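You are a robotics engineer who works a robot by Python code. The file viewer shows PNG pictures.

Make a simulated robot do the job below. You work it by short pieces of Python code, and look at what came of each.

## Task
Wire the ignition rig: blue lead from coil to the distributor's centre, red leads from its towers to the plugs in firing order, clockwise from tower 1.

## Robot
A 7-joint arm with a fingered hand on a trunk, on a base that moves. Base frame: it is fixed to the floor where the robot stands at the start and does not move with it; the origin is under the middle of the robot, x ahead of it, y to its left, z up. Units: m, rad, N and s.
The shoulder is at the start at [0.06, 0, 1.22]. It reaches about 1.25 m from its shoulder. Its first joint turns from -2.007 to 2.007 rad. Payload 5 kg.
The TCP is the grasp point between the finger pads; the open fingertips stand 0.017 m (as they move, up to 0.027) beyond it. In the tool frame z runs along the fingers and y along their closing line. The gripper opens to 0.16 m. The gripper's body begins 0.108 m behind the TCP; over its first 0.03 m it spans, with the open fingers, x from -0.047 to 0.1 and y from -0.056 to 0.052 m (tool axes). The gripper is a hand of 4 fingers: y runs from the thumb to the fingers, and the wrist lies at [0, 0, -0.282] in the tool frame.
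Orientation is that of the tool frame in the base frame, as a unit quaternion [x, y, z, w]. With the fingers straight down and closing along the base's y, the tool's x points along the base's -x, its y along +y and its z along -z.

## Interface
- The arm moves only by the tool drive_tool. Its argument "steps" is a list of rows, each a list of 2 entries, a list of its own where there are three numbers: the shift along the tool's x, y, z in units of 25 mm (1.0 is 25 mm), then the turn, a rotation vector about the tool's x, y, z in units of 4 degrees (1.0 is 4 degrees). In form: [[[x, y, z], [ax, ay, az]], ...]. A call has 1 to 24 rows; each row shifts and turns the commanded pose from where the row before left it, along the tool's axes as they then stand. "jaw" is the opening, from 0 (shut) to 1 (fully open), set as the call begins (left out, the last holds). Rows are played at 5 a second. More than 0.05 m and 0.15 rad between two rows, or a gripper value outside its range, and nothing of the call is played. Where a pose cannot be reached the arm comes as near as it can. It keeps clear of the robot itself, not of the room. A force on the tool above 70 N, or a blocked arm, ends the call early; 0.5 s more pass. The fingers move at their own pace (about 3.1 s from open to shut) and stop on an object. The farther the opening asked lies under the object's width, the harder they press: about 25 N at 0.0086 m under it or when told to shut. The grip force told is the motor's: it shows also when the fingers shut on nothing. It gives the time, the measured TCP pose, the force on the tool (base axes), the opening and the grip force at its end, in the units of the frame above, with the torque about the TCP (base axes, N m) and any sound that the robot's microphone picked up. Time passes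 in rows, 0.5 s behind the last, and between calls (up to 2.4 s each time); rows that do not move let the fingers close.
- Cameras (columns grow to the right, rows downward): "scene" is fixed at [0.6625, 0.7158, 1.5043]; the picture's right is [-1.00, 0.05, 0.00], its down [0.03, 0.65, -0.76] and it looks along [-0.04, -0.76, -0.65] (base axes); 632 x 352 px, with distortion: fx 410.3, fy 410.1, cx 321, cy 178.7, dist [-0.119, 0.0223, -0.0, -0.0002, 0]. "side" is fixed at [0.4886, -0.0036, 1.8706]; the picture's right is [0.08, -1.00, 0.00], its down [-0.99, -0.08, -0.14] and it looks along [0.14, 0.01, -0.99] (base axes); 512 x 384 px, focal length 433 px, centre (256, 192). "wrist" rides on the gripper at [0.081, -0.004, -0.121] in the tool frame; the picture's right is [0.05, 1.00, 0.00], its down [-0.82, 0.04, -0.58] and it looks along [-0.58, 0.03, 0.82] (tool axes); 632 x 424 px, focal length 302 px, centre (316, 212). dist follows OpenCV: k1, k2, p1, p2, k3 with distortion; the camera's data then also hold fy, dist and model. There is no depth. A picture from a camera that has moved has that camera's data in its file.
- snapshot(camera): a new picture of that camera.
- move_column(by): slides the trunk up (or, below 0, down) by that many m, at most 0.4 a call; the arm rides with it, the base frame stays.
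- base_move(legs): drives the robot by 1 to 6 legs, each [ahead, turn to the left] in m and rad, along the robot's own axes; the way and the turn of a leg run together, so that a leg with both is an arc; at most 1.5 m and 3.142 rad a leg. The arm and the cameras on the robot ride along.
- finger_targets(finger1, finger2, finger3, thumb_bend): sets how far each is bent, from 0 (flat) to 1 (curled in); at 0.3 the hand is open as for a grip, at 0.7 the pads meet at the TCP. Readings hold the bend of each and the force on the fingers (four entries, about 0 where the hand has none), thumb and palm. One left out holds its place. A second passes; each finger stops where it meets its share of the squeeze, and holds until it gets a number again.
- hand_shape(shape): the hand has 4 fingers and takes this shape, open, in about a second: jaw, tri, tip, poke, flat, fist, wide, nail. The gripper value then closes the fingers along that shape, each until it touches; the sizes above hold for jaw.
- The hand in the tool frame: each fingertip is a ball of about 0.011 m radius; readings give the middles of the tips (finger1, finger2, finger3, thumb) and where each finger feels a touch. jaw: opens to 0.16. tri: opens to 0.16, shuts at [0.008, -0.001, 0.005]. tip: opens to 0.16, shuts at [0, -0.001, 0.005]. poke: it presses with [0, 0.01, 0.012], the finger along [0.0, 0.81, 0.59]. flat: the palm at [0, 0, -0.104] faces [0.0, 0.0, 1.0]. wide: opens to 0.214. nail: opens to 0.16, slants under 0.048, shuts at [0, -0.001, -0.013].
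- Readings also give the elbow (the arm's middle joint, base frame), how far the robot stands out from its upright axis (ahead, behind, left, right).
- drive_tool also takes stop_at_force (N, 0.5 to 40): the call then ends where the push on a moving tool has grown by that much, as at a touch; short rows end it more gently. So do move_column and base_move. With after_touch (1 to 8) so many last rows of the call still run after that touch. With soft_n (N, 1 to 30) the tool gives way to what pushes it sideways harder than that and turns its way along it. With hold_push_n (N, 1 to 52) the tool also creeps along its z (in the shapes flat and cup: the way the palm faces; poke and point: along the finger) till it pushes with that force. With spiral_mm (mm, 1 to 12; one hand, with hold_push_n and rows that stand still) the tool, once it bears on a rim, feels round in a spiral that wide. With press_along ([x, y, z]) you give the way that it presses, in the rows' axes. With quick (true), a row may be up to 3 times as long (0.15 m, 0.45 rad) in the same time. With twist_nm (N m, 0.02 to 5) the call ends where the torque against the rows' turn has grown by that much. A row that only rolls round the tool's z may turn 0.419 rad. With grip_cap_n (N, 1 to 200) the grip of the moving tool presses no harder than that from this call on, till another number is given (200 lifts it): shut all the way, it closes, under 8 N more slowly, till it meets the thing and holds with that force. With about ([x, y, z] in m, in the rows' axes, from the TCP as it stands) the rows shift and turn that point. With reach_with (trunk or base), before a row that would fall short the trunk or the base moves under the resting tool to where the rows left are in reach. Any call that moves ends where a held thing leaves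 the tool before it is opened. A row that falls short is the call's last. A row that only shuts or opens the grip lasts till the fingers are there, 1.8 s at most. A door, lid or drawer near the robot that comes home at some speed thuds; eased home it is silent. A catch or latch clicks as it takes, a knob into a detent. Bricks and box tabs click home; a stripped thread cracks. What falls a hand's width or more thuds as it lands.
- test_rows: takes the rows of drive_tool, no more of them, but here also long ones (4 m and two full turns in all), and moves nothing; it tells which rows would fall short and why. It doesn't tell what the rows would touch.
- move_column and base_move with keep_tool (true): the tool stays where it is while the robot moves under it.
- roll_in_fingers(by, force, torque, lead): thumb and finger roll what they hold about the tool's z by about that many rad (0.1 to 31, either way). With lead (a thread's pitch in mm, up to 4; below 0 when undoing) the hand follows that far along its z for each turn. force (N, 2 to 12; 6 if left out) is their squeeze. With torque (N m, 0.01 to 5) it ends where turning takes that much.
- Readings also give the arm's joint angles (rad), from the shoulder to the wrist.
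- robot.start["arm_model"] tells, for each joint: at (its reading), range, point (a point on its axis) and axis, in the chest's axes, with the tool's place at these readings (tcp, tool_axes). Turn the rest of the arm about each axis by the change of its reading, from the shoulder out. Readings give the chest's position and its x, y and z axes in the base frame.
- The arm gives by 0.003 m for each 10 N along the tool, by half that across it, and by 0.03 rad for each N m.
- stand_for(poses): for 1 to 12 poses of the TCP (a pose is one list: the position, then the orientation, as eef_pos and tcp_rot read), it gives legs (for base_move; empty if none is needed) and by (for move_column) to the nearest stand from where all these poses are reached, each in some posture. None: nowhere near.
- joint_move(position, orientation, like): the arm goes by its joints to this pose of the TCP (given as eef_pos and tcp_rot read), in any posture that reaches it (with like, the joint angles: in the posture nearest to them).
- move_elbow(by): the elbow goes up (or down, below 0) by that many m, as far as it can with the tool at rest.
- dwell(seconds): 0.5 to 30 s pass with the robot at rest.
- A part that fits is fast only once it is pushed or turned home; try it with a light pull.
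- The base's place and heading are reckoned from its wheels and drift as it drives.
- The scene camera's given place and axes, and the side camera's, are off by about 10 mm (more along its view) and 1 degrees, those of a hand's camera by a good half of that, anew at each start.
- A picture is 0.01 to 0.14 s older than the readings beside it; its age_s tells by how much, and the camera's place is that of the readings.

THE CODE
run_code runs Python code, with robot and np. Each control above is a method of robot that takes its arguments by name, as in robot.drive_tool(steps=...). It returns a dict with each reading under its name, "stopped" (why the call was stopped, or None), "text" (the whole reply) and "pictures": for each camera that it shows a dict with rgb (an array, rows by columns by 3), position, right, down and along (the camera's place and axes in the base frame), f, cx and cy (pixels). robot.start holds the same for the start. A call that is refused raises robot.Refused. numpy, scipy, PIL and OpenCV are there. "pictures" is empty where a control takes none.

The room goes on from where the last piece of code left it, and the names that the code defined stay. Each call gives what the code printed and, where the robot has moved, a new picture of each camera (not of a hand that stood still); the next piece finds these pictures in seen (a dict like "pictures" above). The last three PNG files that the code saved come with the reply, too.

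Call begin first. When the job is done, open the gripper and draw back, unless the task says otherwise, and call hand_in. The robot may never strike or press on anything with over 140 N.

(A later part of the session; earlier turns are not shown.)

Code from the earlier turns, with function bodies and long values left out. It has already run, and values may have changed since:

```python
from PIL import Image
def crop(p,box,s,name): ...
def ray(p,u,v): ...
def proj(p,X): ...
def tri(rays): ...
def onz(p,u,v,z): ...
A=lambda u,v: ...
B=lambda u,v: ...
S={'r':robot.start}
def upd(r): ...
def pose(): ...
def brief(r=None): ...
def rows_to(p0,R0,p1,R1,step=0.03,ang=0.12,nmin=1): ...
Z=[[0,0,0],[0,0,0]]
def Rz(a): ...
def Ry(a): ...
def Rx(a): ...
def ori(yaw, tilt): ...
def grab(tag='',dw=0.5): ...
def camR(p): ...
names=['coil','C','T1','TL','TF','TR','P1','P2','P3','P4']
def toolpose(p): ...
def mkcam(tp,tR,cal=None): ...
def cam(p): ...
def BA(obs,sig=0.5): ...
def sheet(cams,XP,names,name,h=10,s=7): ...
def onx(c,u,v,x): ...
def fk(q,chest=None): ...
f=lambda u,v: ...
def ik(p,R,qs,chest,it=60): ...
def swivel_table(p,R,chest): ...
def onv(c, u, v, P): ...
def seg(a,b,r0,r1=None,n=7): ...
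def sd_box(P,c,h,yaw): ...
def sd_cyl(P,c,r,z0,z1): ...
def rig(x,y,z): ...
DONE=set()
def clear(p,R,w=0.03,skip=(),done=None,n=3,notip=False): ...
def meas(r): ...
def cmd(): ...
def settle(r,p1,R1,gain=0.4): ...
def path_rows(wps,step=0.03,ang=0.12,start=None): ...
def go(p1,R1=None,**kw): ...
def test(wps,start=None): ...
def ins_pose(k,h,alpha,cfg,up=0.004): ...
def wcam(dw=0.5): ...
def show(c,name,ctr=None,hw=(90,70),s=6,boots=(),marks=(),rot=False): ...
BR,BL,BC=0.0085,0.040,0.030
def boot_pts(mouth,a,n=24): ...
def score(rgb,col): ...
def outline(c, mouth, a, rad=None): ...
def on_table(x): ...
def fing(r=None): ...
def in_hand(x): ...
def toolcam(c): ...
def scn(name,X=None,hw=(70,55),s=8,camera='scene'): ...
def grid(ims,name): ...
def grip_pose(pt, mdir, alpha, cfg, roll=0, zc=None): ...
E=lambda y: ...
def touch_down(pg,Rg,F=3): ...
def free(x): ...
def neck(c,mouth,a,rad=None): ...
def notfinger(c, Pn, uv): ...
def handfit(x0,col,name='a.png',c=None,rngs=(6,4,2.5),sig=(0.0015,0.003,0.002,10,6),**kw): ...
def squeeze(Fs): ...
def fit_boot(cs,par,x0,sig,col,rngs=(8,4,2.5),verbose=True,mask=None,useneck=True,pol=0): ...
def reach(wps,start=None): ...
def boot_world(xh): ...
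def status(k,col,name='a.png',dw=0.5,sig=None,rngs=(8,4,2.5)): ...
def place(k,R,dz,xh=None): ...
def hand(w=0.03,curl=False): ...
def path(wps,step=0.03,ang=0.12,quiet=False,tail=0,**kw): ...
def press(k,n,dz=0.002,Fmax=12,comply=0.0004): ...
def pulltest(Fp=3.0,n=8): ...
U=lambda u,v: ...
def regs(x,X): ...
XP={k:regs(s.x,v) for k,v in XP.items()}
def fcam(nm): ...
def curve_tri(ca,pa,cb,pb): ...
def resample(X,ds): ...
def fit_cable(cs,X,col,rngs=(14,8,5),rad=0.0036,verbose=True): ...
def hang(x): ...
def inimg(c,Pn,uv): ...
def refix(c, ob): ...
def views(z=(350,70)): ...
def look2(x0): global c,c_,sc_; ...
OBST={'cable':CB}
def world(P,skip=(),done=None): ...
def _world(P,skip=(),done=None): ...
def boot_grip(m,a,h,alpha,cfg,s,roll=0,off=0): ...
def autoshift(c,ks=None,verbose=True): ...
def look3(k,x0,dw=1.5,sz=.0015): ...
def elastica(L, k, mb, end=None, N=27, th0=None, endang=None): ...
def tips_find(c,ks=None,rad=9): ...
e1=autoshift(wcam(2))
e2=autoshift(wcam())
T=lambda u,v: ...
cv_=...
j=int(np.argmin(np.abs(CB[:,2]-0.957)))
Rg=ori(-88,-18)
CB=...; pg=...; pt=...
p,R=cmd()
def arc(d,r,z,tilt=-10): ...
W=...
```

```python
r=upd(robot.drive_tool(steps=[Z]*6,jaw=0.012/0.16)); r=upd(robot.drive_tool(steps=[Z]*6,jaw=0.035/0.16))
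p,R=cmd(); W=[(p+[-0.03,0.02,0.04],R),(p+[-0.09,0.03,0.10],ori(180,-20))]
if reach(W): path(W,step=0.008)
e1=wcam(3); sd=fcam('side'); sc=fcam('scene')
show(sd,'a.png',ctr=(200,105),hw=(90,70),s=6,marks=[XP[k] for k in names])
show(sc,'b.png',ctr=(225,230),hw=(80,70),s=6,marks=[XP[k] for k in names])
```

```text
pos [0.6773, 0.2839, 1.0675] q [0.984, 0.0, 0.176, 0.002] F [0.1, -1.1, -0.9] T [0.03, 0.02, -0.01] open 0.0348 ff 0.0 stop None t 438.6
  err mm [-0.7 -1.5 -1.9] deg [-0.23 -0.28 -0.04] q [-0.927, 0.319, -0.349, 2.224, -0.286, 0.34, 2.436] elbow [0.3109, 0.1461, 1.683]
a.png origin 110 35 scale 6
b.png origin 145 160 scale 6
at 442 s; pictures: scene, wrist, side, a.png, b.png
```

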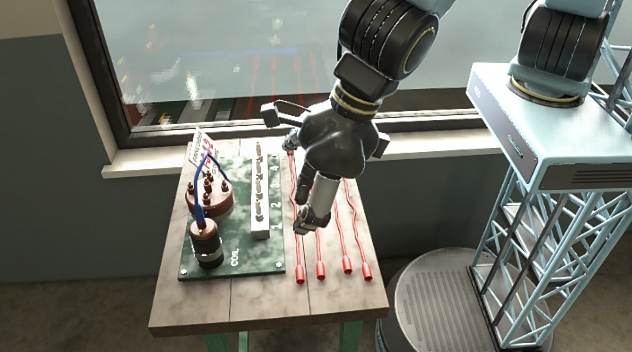

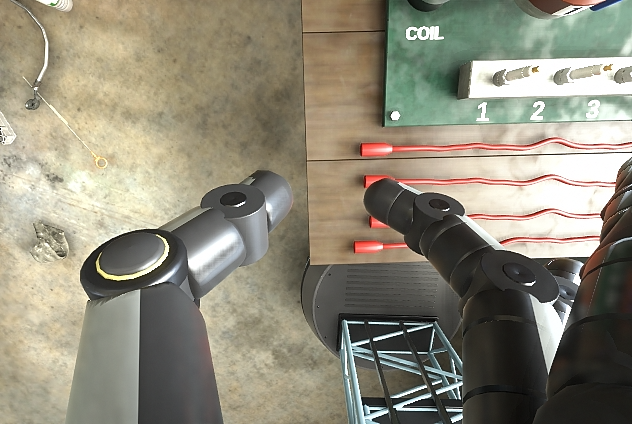

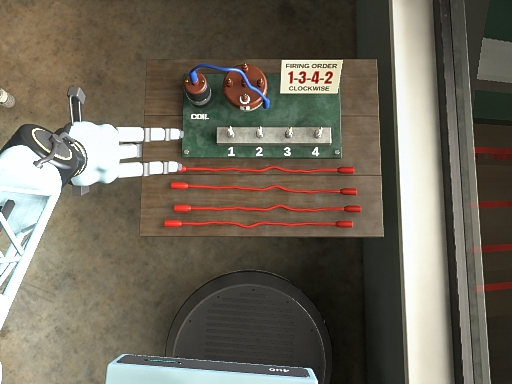

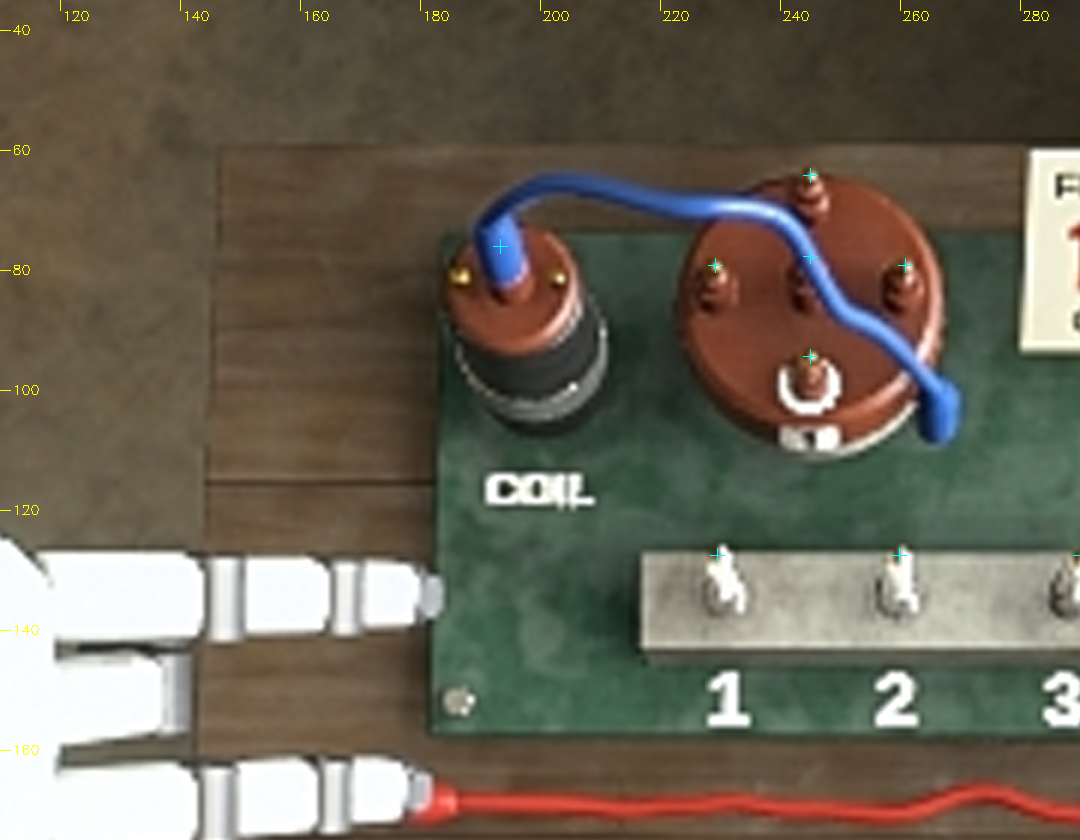

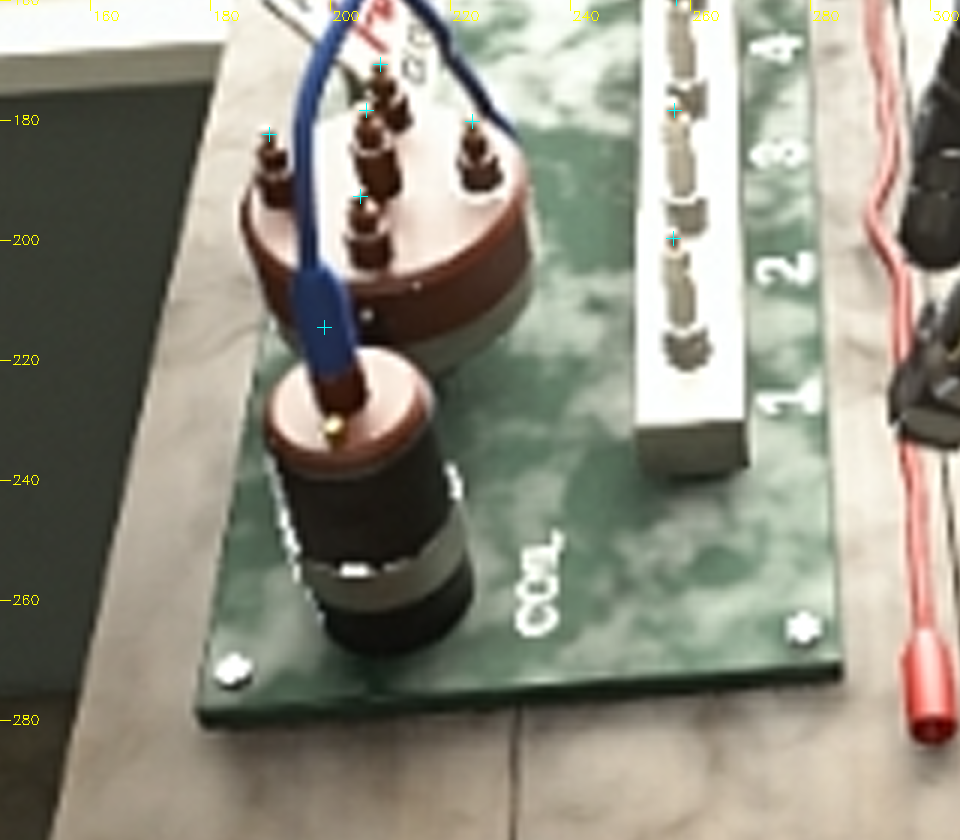

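```python
W=[([0.70,0.12,1.08],ori(200,-20)),([0.75,0.0,1.03],ori(200,-30)),([0.79,-0.01,0.97],ori(200,-50))]
if reach(W): path(W,jaw=0.06/0.16)
e1=autoshift(wcam())
W=[([0.83,-0.055,0.975],ori(260,-50))]
if reach(W): path(W)
e2=autoshift(wcam())
for c,n in((e1,'a.png'),(e2,'b.png')): show(c,n,ctr=(326,130),hw=(130,120),s=4,marks=[XP[k] for k in names])
```

```text
pos [0.791, -0.0107, 0.9698] q [0.892, 0.158, 0.417, -0.074] F [0.5, 0.1, 0.1] T [-0.01, 0.02, 0.0] open 0.0593 ff 0.0 stop None t 445.5
  err mm [ 1.  -0.7 -0.2] deg [ 0.05 -0.1   0.1 ] q [0.831, 0.763, 0.7, 2.419, -0.22, -0.593, 0.997] elbow [0.4495, -0.2524, 1.5574]
tips {'T1': [-2.0, 1.5], 'TL': [-2.5, -0.8], 'TF': [-1.8, -1.0], 'TR': [-1.8, 0.2], 'P2': [-0.7, 0.4], 'P3': [0.5, 0.1]}
pos [0.8297, -0.0541, 0.9736] q [0.693, 0.581, 0.327, -0.274] F [0.1, 0.1, -1.1] T [0.01, 0.03, 0.03] open 0.0594 ff 0.0 stop None t 448.3
  err mm [-0.3  0.9 -1.4] deg [ 0.5  -0.1  -0.05] q [1.239, 1.484, 1.36, 1.782, -0.67, 0.894, 0.297] elbow [0.3791, -0.4577, 1.2546]
tips {'C': [-1.4, -2.0], 'T1': [-1.9, 0.4], 'TL': [-0.9, -1.0], 'TF': [-1.9, -1.0], 'TR': [-1.1, -2.1], 'P1': [-0.8, 0.8], 'P2': [-1.0, -1.3], 'P3': [-0.7, -0.8], 'P4': [0.1, -0.2]}
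a.png origin 196 10 scale 4
b.png origin 196 10 scale 4
at 449 s; pictures: scene, wrist, side, a.png, b.png
```

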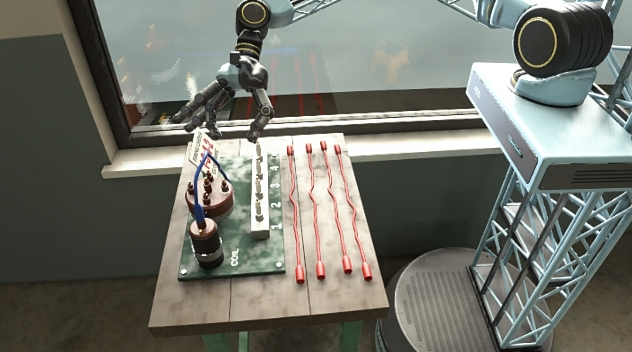

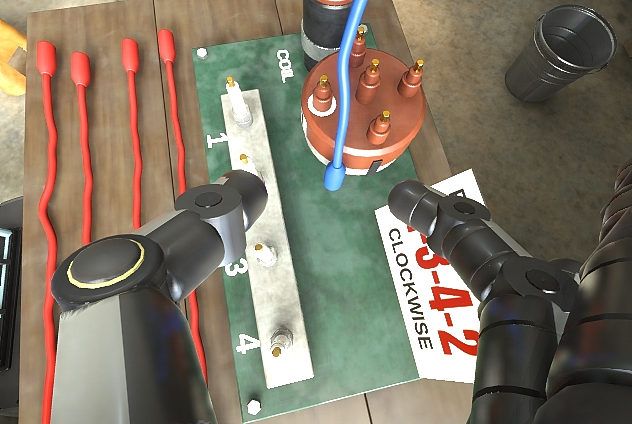

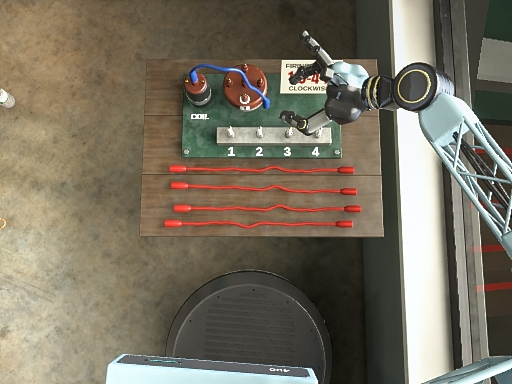

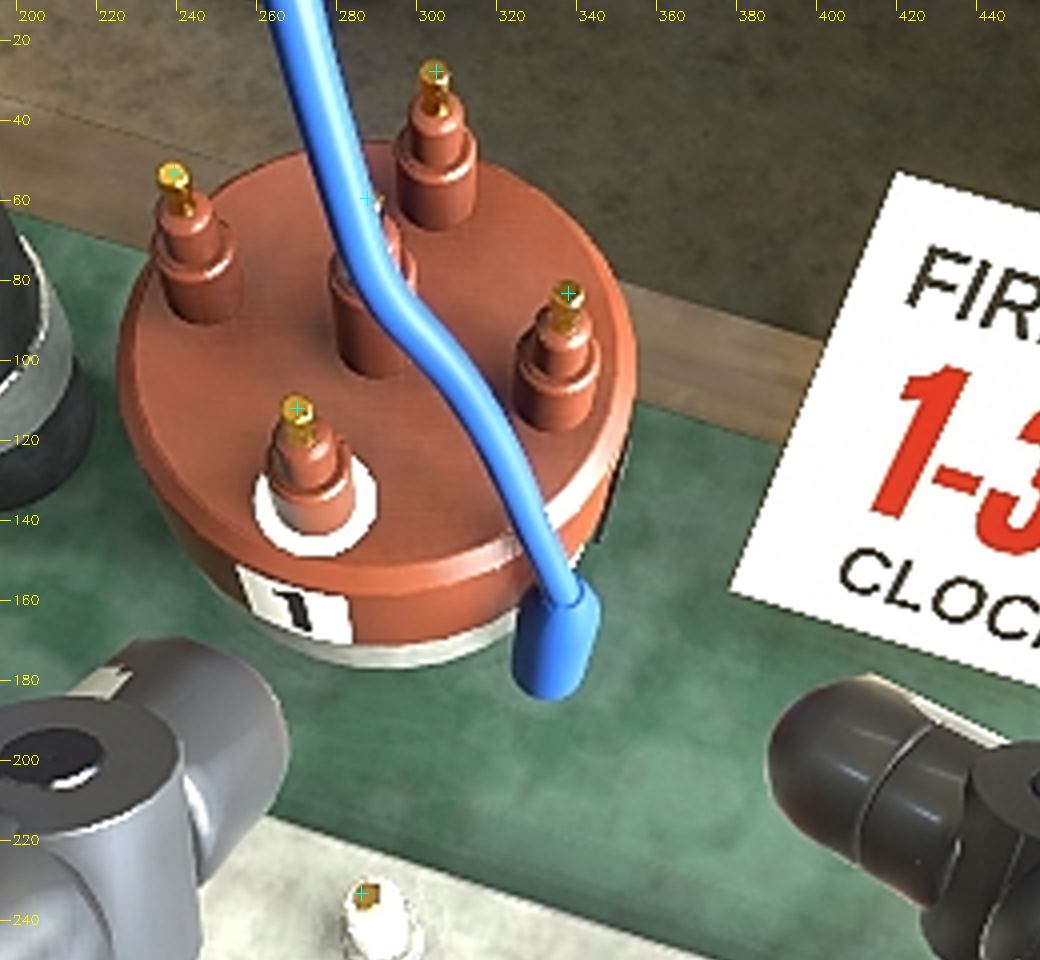

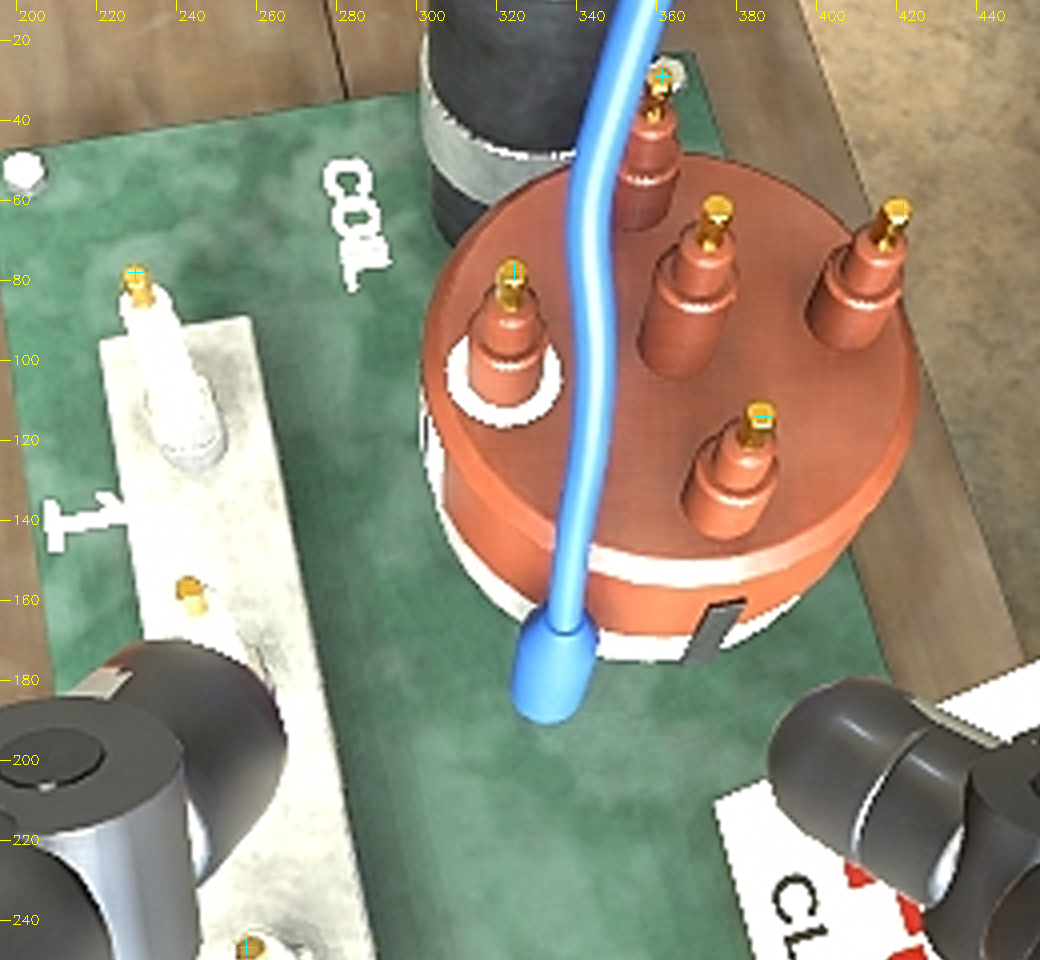

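```python
print(S['r']['stands out'])
r=upd(robot.move_elbow(by=0.2)); print(r['elbow'],r['stands out'],r['joint angles'],r['stopped'],r['eef_pos'])
m0,e=tri([ray(e1,*(196+548/4,10+662/4)),ray(e2,196+547/4,10+690/4)]); n0,e_=tri([ray(e1,196+562/4,10+592/4),ray(e2,196+567/4,10+618/4)]); print(m0,n0,e,e_)
a0=m0-n0
xb=fit_boot([e1,e2],hang,np.r_[m0,a0[:2]/-a0[2]],[.005,.005,.005,.2,.2],'b',rngs=(4,3,2),mask=inimg); mB,aB=hang(xb); print(mB,aB,'radial',np.linalg.norm((mB-aB*.024-XP['C'])[:2]),np.degrees(np.arctan2(*(XP['C']-mB)[1::-1])))
T=lambda u,v:(196+u/4,10+v/4)
cv_=curve_tri(e1,[T(*q) for q in[(555,580),(520,500),(480,410),(430,350),(380,295),(345,200),(300,10)]],e2,[T(*q) for q in[(567,618),(575,520),(592,420),(594,320),(588,230),(605,130),(645,10),(680,-40)]]); print(cv_)
OBST['cable']=resample(np.r_[[mB-aB*BL],cv_[:,:3],[[0.872,0.08,1.018],[0.873,0.13,1.012]],[XP['coil']+[0,0,0.025]]],0.008)
out=[]
for cfg in(1,2):
  for al in (45,55,65,75,85):
    for h in range(36,85,6):
      for ro in (-24,-16,-8,0,8,16,24):
        p,R=boot_grip(mB,np.array([0,0,-1.]),h,al,cfg,0.024,ro,0.001); c1_=clear(p,R,0.025,n=3)
        if c1_[0][0]>0: out.append((c1_[0][0],cfg,al,h,ro,c1_))
for o in sorted(out,reverse=True)[:25]: print(o)
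```

```text
[0.85, 0.31, 0.35, 0.543]
[0.4487, -0.3517, 1.4537] [0.851, 0.31, 0.35, 0.442] [0.984, 1.025, 0.805, 1.778, 0.265, 0.778, -0.447] None [0.8306, -0.0559, 0.9754]
[ 0.8524 -0.0018  0.8501] [ 0.8528 -0.0007  0.8884] [np.float64(0.00039762157573446566), np.float64(0.00039762157573465127)] [np.float64(0.00027548682526316295), np.float64(0.0002754868252630912)]
fit [ 0.8519 -0.0026  0.851  -0.0135 -0.0389] n [32, 32] [6, 10] med px 0.25
[ 0.8519 -0.0026  0.851 ] [-0.0135 -0.0389 -0.9992] radial 0.06099993291913214 59.72665838510422
[[0.8532 0.0012 0.8911 0.0346]
 [0.854  0.0106 0.9149 0.0153]
 [0.8556 0.0196 0.9352 0.0272]
 [0.8559 0.0284 0.9458 0.0166]
 [0.8552 0.0359 0.9557 0.078 ]
 [0.8572 0.0412 0.97   0.1871]
 [0.8665 0.0498 0.9881 2.7231]]
(2.6, 1, 55, 60, 16, [(2.6, 'thumb', 'sign'), (2.7, 'ttip', 'cap'), (4.3, 'f1', 'P2')])
(2.5, 1, 65, 54, 16, [(2.5, 'f1', 'P2'), (3.1, 'ftip', 'cap'), (5.6, 'ttip', 'cap')])
(2.4, 1, 75, 54, 16, [(2.4, 'thumb', 'sign'), (3.2, 'ftip', 'cap'), (3.7, 'f1', 'P2')])
(2.4, 1, 55, 54, 16, [(2.4, 'f1', 'P2'), (2.5, 'ftip', 'cap'), (4.2, 'ttip', 'cap')])
(1.7, 1, 55, 60, 8, [(1.7, 'ttip', 'cap'), (2.2, 'f3', 'P1'), (3.6, 'f1', 'P2')])
(1.4, 1, 45, 54, 8, [(1.4, 'ftip', 'cap'), (1.5, 'cam', 'P4'), (2.8, 'f1', 'P2')])
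(1.1, 1, 85, 48, 8, [(1.1, 'ftip', 'cap'), (1.4, 'f3', 'P1'), (2.3, 'f3', 'cable')])
(0.9, 1, 75, 48, 8, [(0.9, 'ftip', 'cap'), (1.1, 'f3', 'P1'), (4.2, 'f1', 'P2')])
(0.9, 1, 65, 66, 8, [(0.9, 'ttip', 'cap'), (4.7, 'f3', 'P1'), (4.8, 'thumb', 'sign')])
(0.8, 1, 75, 48, 16, [(0.8, 'ftip', 'cap'), (6.3, 'f1', 'P2'), (7.4, 'thumb', 'sign')])
(0.8, 1, 65, 48, 8, [(0.8, 'ftip', 'cap'), (2.0, 'f3', 'P1'), (3.5, 'f1', 'P2')])
(0.8, 1, 55, 54, 24, [(0.8, 'thumb', 'sign'), (2.4, 'ftip', 'cap'), (3.4, 'f1', 'P2')])
(0.7, 1, 75, 66, 8, [(0.7, 'ttip', 'cap'), (1.8, 'f3', 'P1'), (3.1, 'thumb', 'sign')])
(0.7, 1, 65, 66, 0, [(0.7, 'ttip', 'cap'), (1.3, 'f3', 'P1'), (4.4, 'finger', 'P2')])
(0.7, 1, 65, 48, 16, [(0.7, 'ftip', 'cap'), (4.5, 'f1', 'P2'), (7.8, 'ttip', 'cap')])
(0.6, 1, 65, 60, 16, [(0.6, 'thumb', 'sign'), (3.3, 'f1', 'P2'), (3.4, 'ttip', 'cap')])
(0.6, 1, 55, 66, 8, [(0.6, 'ttip', 'cap'), (5.6, 'thumb', 'sign'), (6.2, 'f1', 'P2')])
(0.5, 1, 65, 48, 24, [(0.5, 'ftip', 'cap'), (3.5, 'thumb', 'sign'), (7.4, 'ttip', 'cap')])
(0.3, 1, 55, 54, 8, [(0.3, 'f3', 'P1'), (2.4, 'ftip', 'cap'), (3.4, 'f1', 'P2')])
at 451 s; pictures: scene, wrist, side
```

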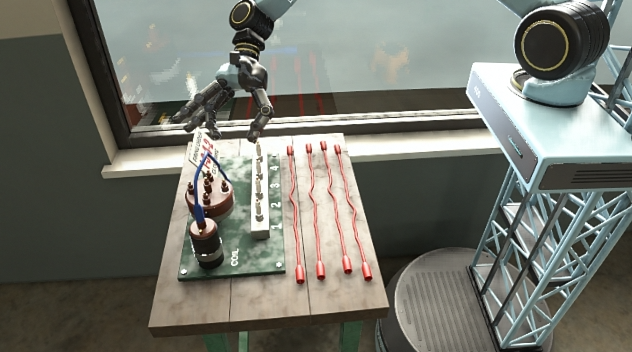

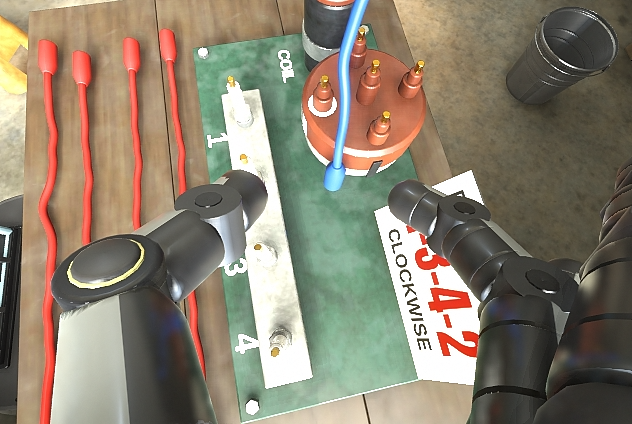

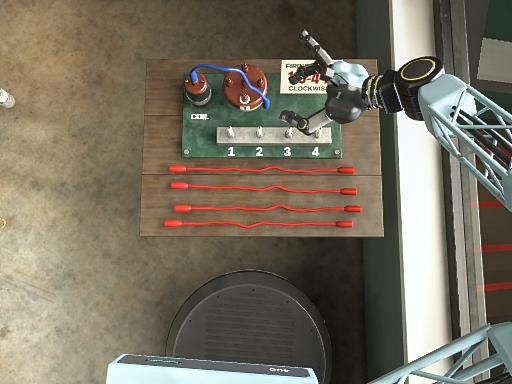

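```python
S['cmd']=meas(S['r'])
_path=path
def path(wps,step=0.03,ang=0.12,quiet=False,tail=0,chunk=8,**kw):
    # as before, but in short chunks, raising the elbow whenever it drifts toward the window
    rows,p1,R1=path_rows(wps,step,ang); rows+=[Z]*tail
    if len(rows)<=chunk+4 or step<=0.008 and ang>=0.12: chunk=24
    known=('clock','eef_pos','tcp_rot','contact_force','ft_torque','opening','finger','shape','bend','joint','elbow','trunk','robot x','stands','chest','mean force','touch')
    for i in range(0,len(rows),chunk):
        r=upd(robot.drive_tool(steps=rows[i:i+chunk],**kw))
        ex=[l for l in r['text'].split('\n') if not l.startswith(known)]
        if ex: print('  >>',ex)
        if r['stopped']: break
        if r['stands out'][3]>0.46 and i+chunk<len(rows):
            print('  elbow out',r['elbow']); r=upd(robot.move_elbow(by=0.12)); print('  ->',r['elbow'])
    e,er=settle(r,p1,R1)
    if not quiet:
        brief(r); print('  err mm',(e*1000).round(1),'deg',np.degrees(er).round(2),'q',r['joint angles'],'elbow',r['elbow'])
    if r['stands out'][3]>0.46: print('  WARNING stands out',r['stands out'])
    return r
out=[]
for al in (55,60,65,70,75):
    for h in range(50,64,2):
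      for ro in (12,15,18,21):
        p,R=boot_grip(mB,np.array([0,0,-1.]),h,al,1,0.026,ro,0.0015); c1_=clear(p,R,0.025,n=3)
        out.append((c1_[0][0],al,h,ro,c1_))
out.sort(reverse=True)
for o in out[:6]: print(o)
_,al,h,ro,_=out[0]; pg,Rg=boot_grip(mB,np.array([0,0,-1.]),h,al,1,0.026,ro,0.0015)
for nm,dv in (('z',-Rg[:,2]),('up',np.array([0,0,1.])),('mix',(np.array([0,0,1.])-Rg[:,2])/2)):
    print(nm,[clear(pg+dv*t,Rg,0.025,n=1)[0] for t in(0.01,0.02,0.03,0.045,0.06)])
GR=(al,h,ro)
```

```text
(4.0, 55, 56, 15, [(4.0, 'f1', 'P2'), (4.0, 'ftip', 'cap'), (4.0, 'ttip', 'cap')])
(3.9, 65, 60, 12, [(3.9, 'ttip', 'cap'), (4.4, 'f1', 'P2'), (4.5, 'f3', 'P1')])
(3.8, 65, 58, 12, [(3.8, 'f1', 'P2'), (4.3, 'f3', 'P1'), (4.5, 'ttip', 'cap')])
(3.8, 60, 58, 12, [(3.8, 'ttip', 'cap'), (4.6, 'f1', 'P2'), (5.1, 'ftip', 'cap')])
(3.8, 55, 56, 12, [(3.8, 'ttip', 'cap'), (3.9, 'ftip', 'cap'), (4.0, 'f1', 'P2')])
(3.7, 75, 54, 15, [(3.7, 'ftip', 'cap'), (4.6, 'f1', 'P2'), (4.9, 'thumb', 'sign')])
z [(6.6, 'f1', 'P2'), (9.4, 'f1', 'P2'), (12.4, 'f1', 'P2'), (21.0, 'f1', 'P2'), (32.9, 'f1', 'P2')]
up [(4.0, 'ftip', 'cap'), (4.0, 'ftip', 'cap'), (5.0, 'ttip', 'cap'), (9.4, 'ttip', 'cap'), (12.8, 'ftip', 'cable')]
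mix [(6.2, 'f1', 'P2'), (8.5, 'ftip', 'cap'), (10.9, 'ftip', 'cable'), (16.3, 'ftip', 'cable'), (22.2, 'ftip', 'cable')]
at 451 s; pictures: none, as the robot has not moved
```

```python
GR=(60,58,13)
pg,Rg=boot_grip(mB,np.array([0,0,-1.]),58,60,1,0.026,13,0.0015); print(pg,clear(pg,Rg,0.025,n=4))
W=[([0.78,-0.05,1.08],ori(-90,-10)),([0.78,-0.04,1.08],ori(-10,0)),([0.80,-0.05,1.02],ori(50,20)),(pg-Rg[:,2]*0.055,Rg)]
if reach(W+[(pg,Rg)]):
    path(W,jaw=0.025/0.16); e3=wcam(); e3s=autoshift(e3)
    xb=fit_boot([e1,e2,e3s],hang,xb,[.005,.005,.005,.2,.2],'b',rngs=(4,3,2),mask=inimg); mB,aB=hang(xb)
    show(e3s,'a.png',ctr=(326,160),hw=(110,90),s=5,boots=[(mB,aB)],marks=[XP[k] for k in names])
```

```text
[ 0.8497 -0.006   0.8814] [(3.9, 'ttip', 'cap'), (4.2, 'f1', 'P2'), (5.1, 'ftip', 'cap'), (7.7, 'f3', 'P1')]
  elbow out [0.4478, -0.3718, 1.4203]
  -> [0.488, -0.2334, 1.5369]
pos [0.8436, -0.0322, 0.9275] q [-0.439, 0.855, 0.217, 0.169] F [-0.5, -0.1, -0.1] T [0.01, -0.01, 0.0] open 0.0248 ff 0.0 stop None t 462.6
  err mm [-0.7  2.8 -0.3] deg [-0.49  0.16 -0.13] q [0.756, 0.92, 0.658, 1.803, 0.08, 0.606, -2.889] elbow [0.501, -0.2678, 1.4951]
tips {'C': [1.2, -1.3], 'T1': [0.9, -1.2], 'TF': [0.1, 0.5], 'TR': [1.2, -2.0], 'P1': [0.6, -0.1], 'P2': [0.8, -1.9], 'P3': [0.7, -3.6]}
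fit [ 0.8518 -0.0024  0.8519 -0.0051 -0.0275] n [32, 32, 32] [6, 10, 11] med px 0.28
a.png origin 216 70 scale 5
at 463 s; pictures: scene, wrist, side, a.png
```

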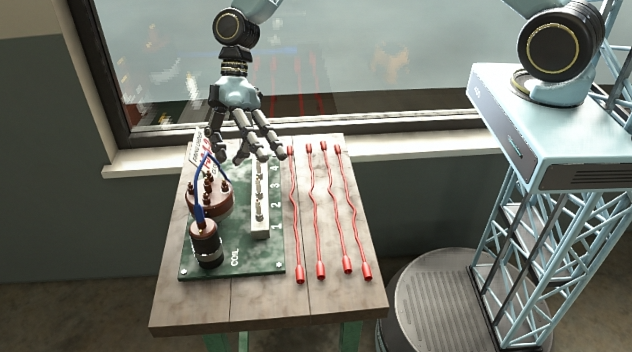

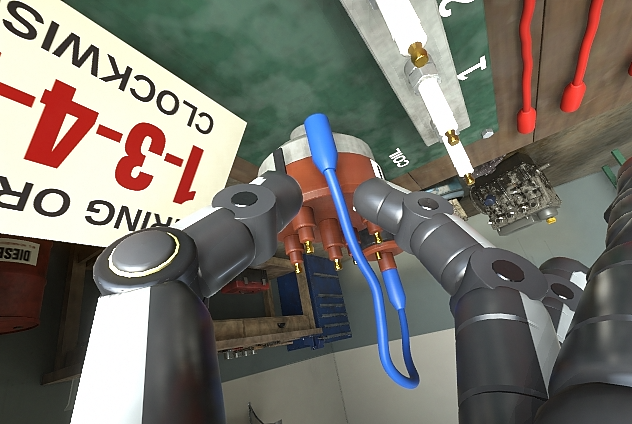

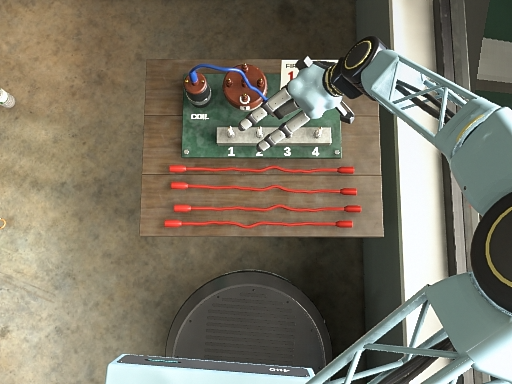

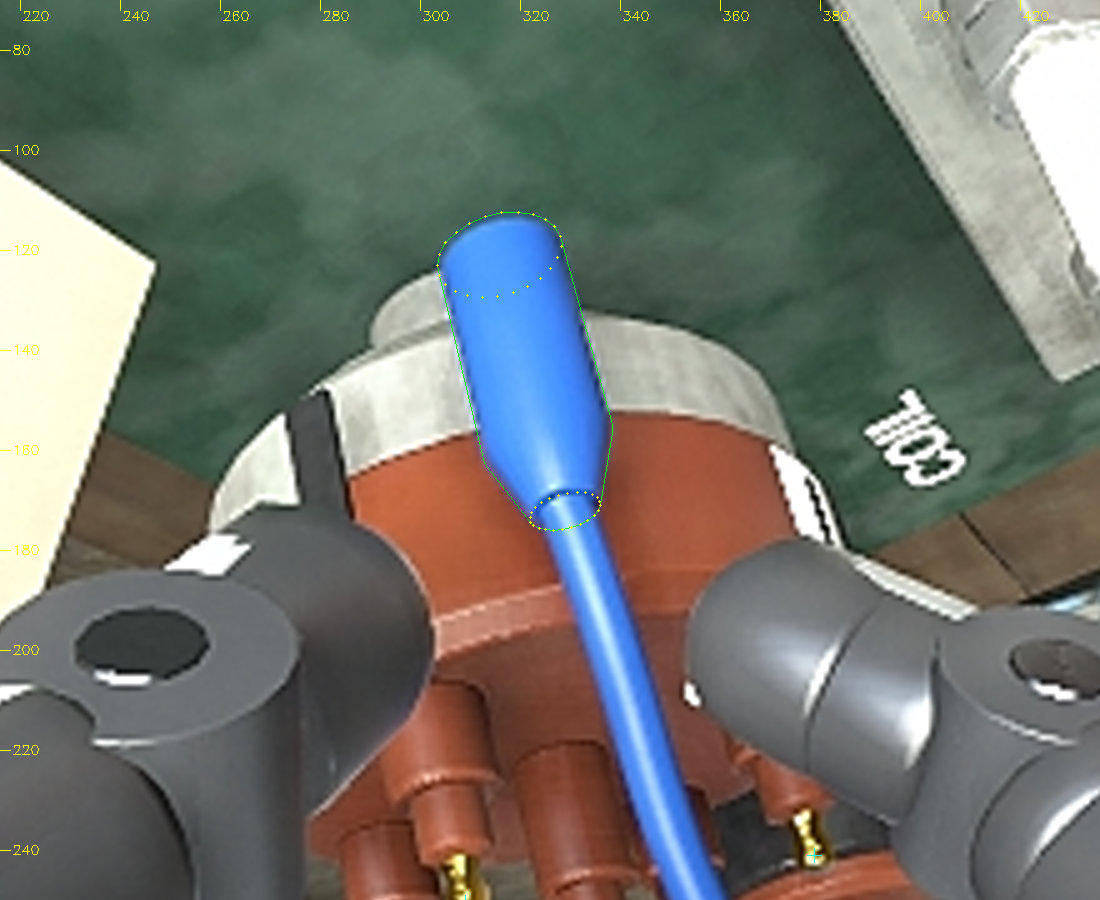

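```python
import inspect
c=wcam(1.0); Image.fromarray(c['rgb']).resize((1264,848),Image.BICUBIC).save('a.png')
sc=fcam('scene'); Image.fromarray(sc['rgb']).resize((1264,704),Image.BICUBIC).save('b.png')
sd=fcam('side'); Image.fromarray(sd['rgb']).resize((1024,768),Image.BICUBIC).save('c.png')
print(S['r']['text']); print(pg,cmd(), mB,aB,xb)
print(OBST.keys(), DONE)
```

```text
clock: 464.1
eef_pos: [0.8436, -0.0324, 0.9274]
tcp_rot: [-0.439, 0.855, 0.217, 0.169]
contact_force: [0.2, 0.3, -0.1]
mean force: [0.13, -0.11, 0.17]
ft_torque: [-0.03, -0.01, 0.0]
opening: 0.0248
finger_force: 0.1
shape: tip
bend: [0.01, 0.64, 0.02, 0.64]
finger forces: [0.1, 0.0, 0.0, 0.1, 0.0, 0.1]
fingertips: [[0.0304, 0.1249, -0.0142], [0.0002, 0.0235, 0.0061], [-0.0295, 0.1225, -0.0121], [0.0, -0.0262, 0.004]]
joint angles: [0.756, 0.922, 0.658, 1.803, 0.08, 0.606, -2.889]
elbow: [0.501, -0.2678, 1.4951]
trunk travel left (down, up): [-0.576, 0.414]
robot x, y, heading: [0.1198, 0.0005, -0.003]
stands out: [0.794, 0.31, 0.35, 0.355]
chest position: [0.121, 0.0001, 1.2191]
chest axes: [[1.0, -0.0009, -0.0001], [0.0009, 1.0, 0.0001], [0.0001, -0.0001, 1.0]]
[ 0.8497 -0.006   0.8814] (array([ 0.844 , -0.0339,  0.9277]), array([[-0.5555, -0.8256,  0.0993],
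       [-0.676 ,  0.5178,  0.5243],
       [-0.4842,  0.2241, -0.8457]])) [ 0.8518 -0.0024  0.8519] [-0.0051 -0.0275 -0.9996] [ 0.8518 -0.0024  0.8519 -0.0051 -0.0275]
dict_keys(['cable']) {'coil'}
at 464 s; pictures: scene, wrist, side, a.png, b.png, c.png
```

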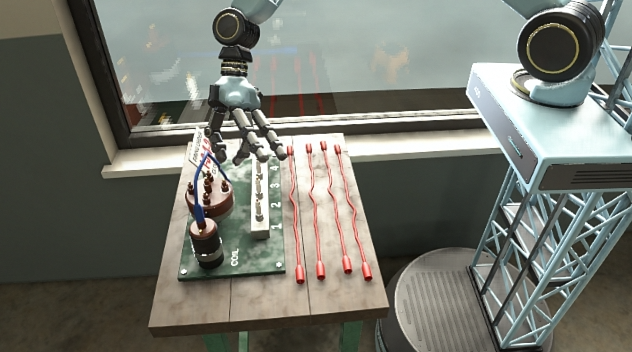

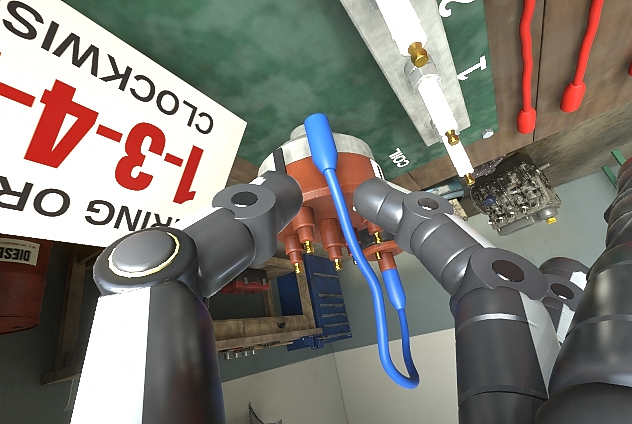

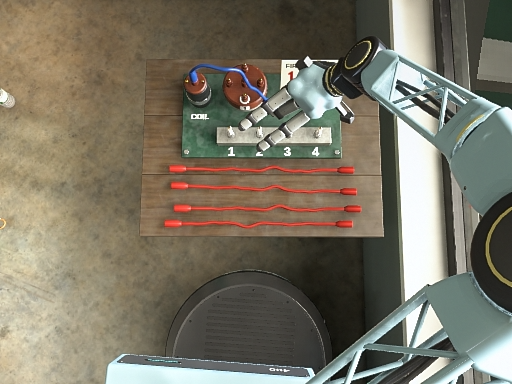

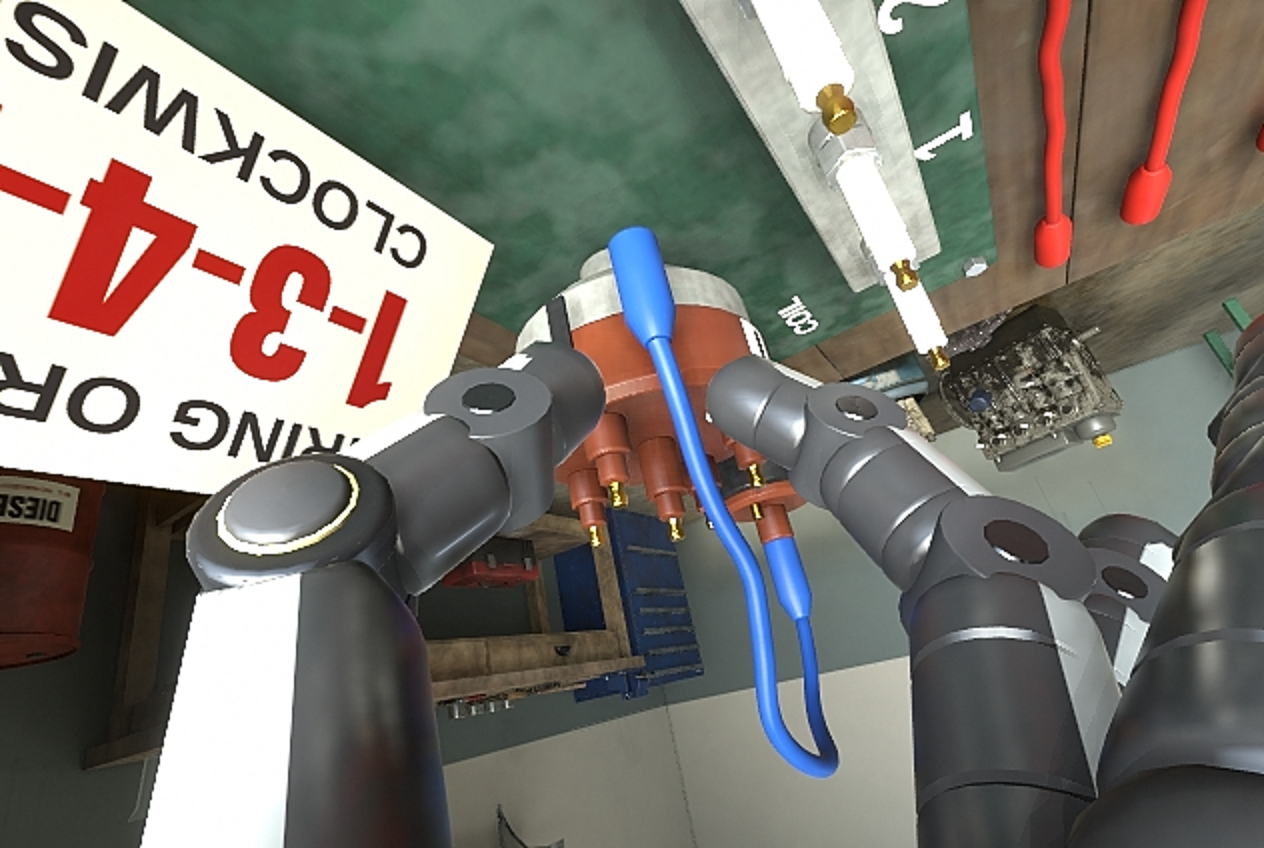

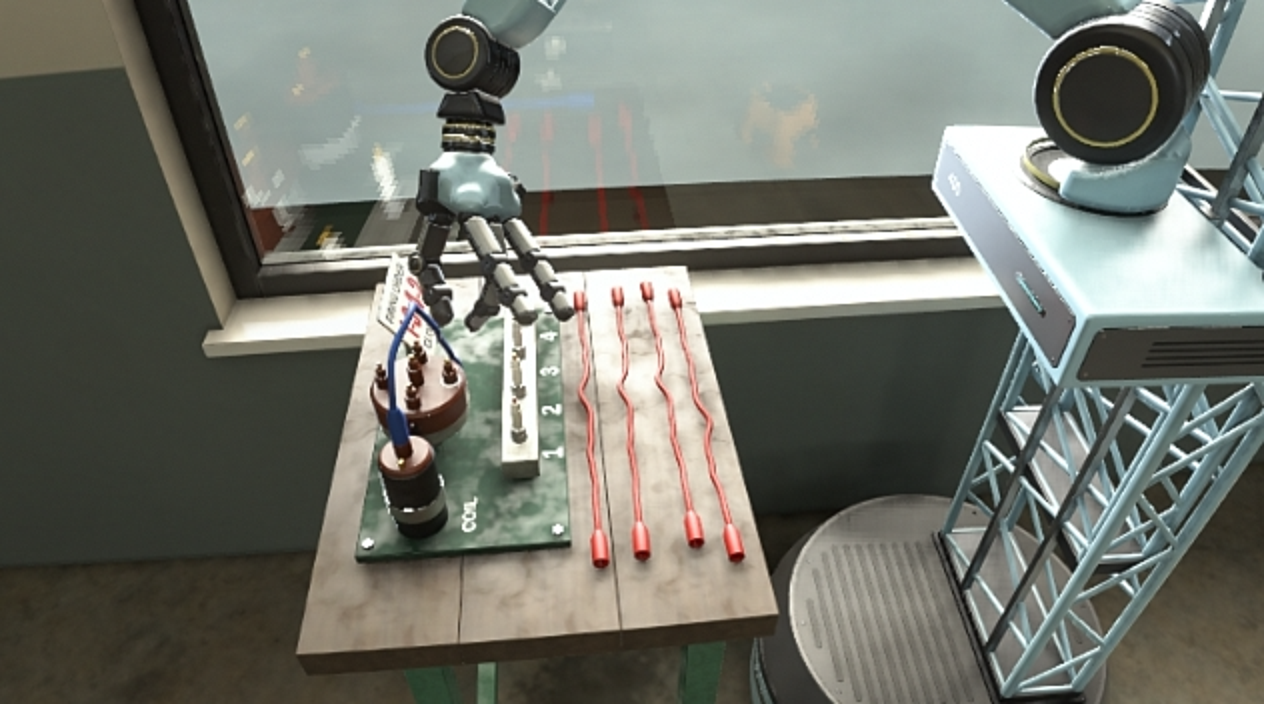

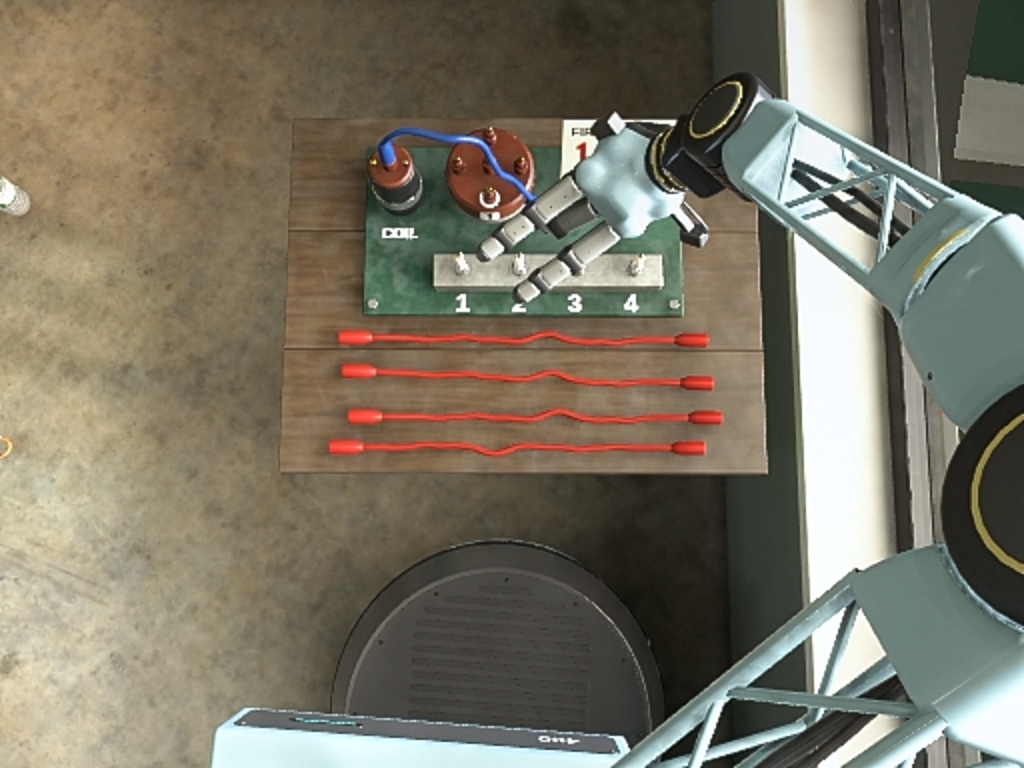

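```python
print(clear(pg,Rg,0.025,skip=('cable',),n=5))
r=go(pg-Rg[:,2]*0.018,Rg,step=0.005,stop_at_force=2.5)
c=wcam(0.8)
x2=fit_boot([c],hang,xb,[.003,.003,.002,.1,.1],'b',rngs=(7,4,2.5),mask=inimg)
m,a=hang(x2); print(m,a,m-mB)
show(c,'a.png',ctr=(326,180),hw=(110,85),s=5,boots=[(m,a)],marks=[m-a*0.026])
t=cmd(); print('boot pt in tool',t[1].T@(m-a*0.026-t[0]))
```

```text
[(3.9, 'ttip', 'cap'), (4.2, 'f1', 'P2'), (5.1, 'ftip', 'cap'), (7.7, 'f3', 'P1'), (7.9, 'thumb', 'sign')]
pos [0.8474, -0.0155, 0.8963] q [-0.439, 0.854, 0.222, 0.171] F [0.5, 0.4, -0.1] T [0.0, -0.02, 0.0] open 0.0248 ff 0.0 stop None t 466.2
  err mm [-0.5 -0.  -0.3] deg [ 0.12  0.2  -0.03] q [0.813, 1.04, 0.78, 1.796, -0.173, 0.562, -2.69] elbow [0.5068, -0.3061, 1.4447]
fit [ 0.8525  0.0016  0.8487 -0.0212 -0.052 ] n [32] [11] med px 0.44
[0.8525 0.0016 0.8487] [-0.0211 -0.0519 -0.9984] [ 0.0007  0.004  -0.0032]
a.png origin 216 95 scale 5
boot pt in tool [-0.0047  0.0002  0.0287]
at 467 s; pictures: scene, wrist, side, a.png
```

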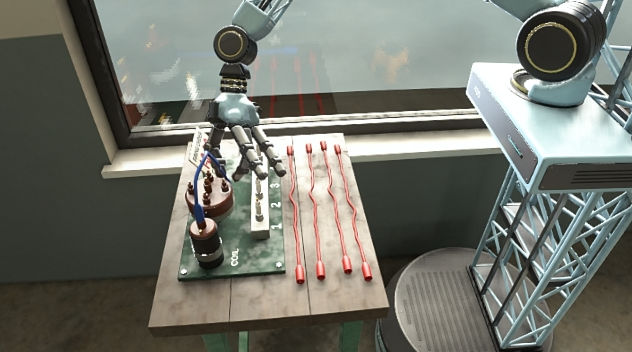

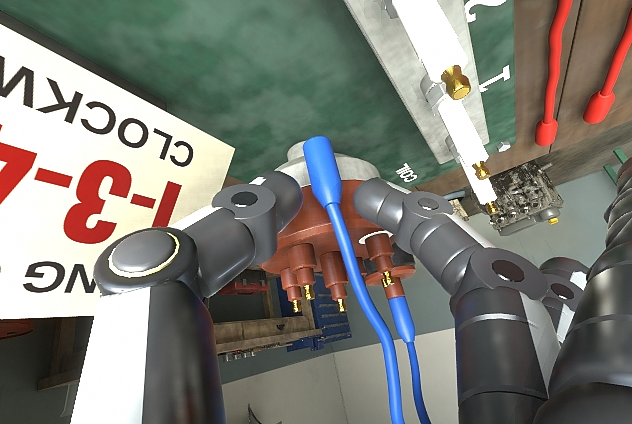

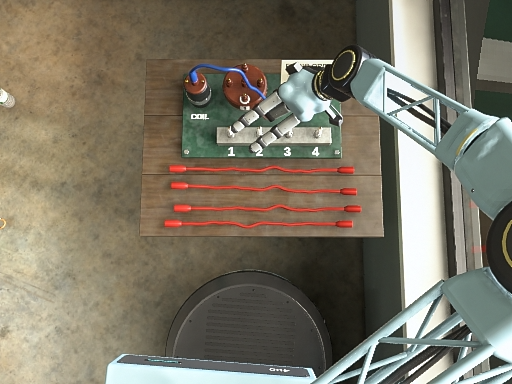

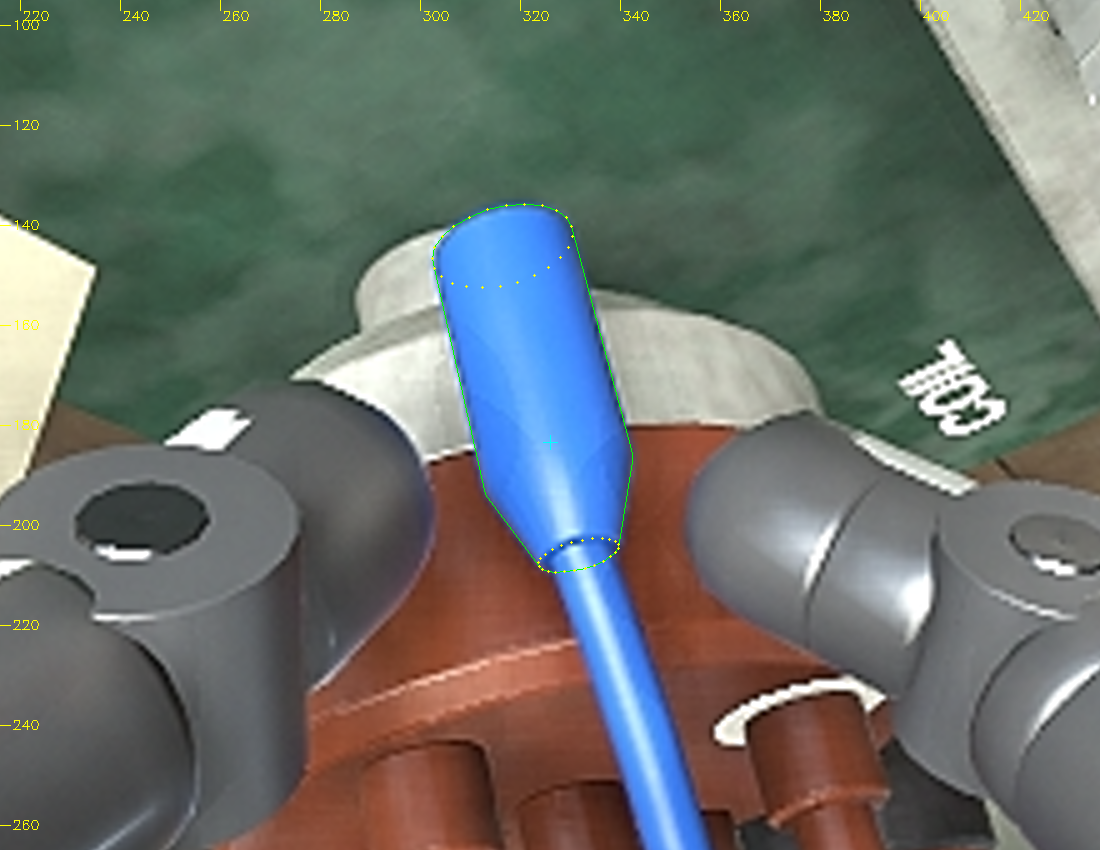

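```python
c1=c
pg2=pg+Rg[:,2]*0.001+np.array([0,0.0005,0])
r=go(pg2,Rg,step=0.003,stop_at_force=2.0)
c2=wcam(0.6)
x3=fit_boot([c1,c2],hang,xb,[.004,.004,.004,.1,.1],'b',rngs=(7,4,2.5),mask=inimg)
m,a=hang(x3); print(m,a,m-mB)
t=cmd(); print('boot pt in tool',t[1].T@(m-a*0.026-t[0]))
show(c2,'a.png',ctr=(326,190),hw=(110,85),s=5,boots=[(m,a)],marks=[m-a*0.026])
sc=fcam('scene'); show(sc,'b.png',ctr=(232,180),hw=(40,35),s=12,boots=[(m,a)])
sd=fcam('side'); show(sd,'c.png',ctr=(265,100),hw=(45,40),s=10,boots=[(m,a)])
fing()
```

```text
pos [0.8503, -0.0056, 0.8801] q [-0.439, 0.854, 0.222, 0.171] F [0.6, 0.2, -0.5] T [0.02, -0.03, 0.03] open 0.0248 ff 0.2 stop None t 468.9
  err mm [ 0.5 -0.6 -0.5] deg [ 0.12  0.2  -0.03] q [0.791, 1.063, 0.768, 1.791, -0.182, 0.536, -2.681] elbow [0.5165, -0.3007, 1.436]
fit [ 0.8528  0.0017  0.8482 -0.0239 -0.0692] n [32, 32] [11, 11] med px 0.33
[0.8528 0.0017 0.8482] [-0.0238 -0.0691 -0.9973] [ 0.0009  0.0042 -0.0037]
boot pt in tool [-0.0047  0.0003  0.0102]
a.png origin 216 105 scale 5
b.png origin 192 145 scale 12
c.png origin 220 60 scale 10
  tips [0.0002, 0.0235, 0.0061] [0.0, -0.0262, 0.004] ff [0.0, 0.1, 0.0, 0.0, 0.0, 0.0] touch None mF [-0.01, 0.11, -0.05] open 0.0248 grip 0.0
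at 470 s; pictures: scene, wrist, side, a.png, b.png, c.png
```

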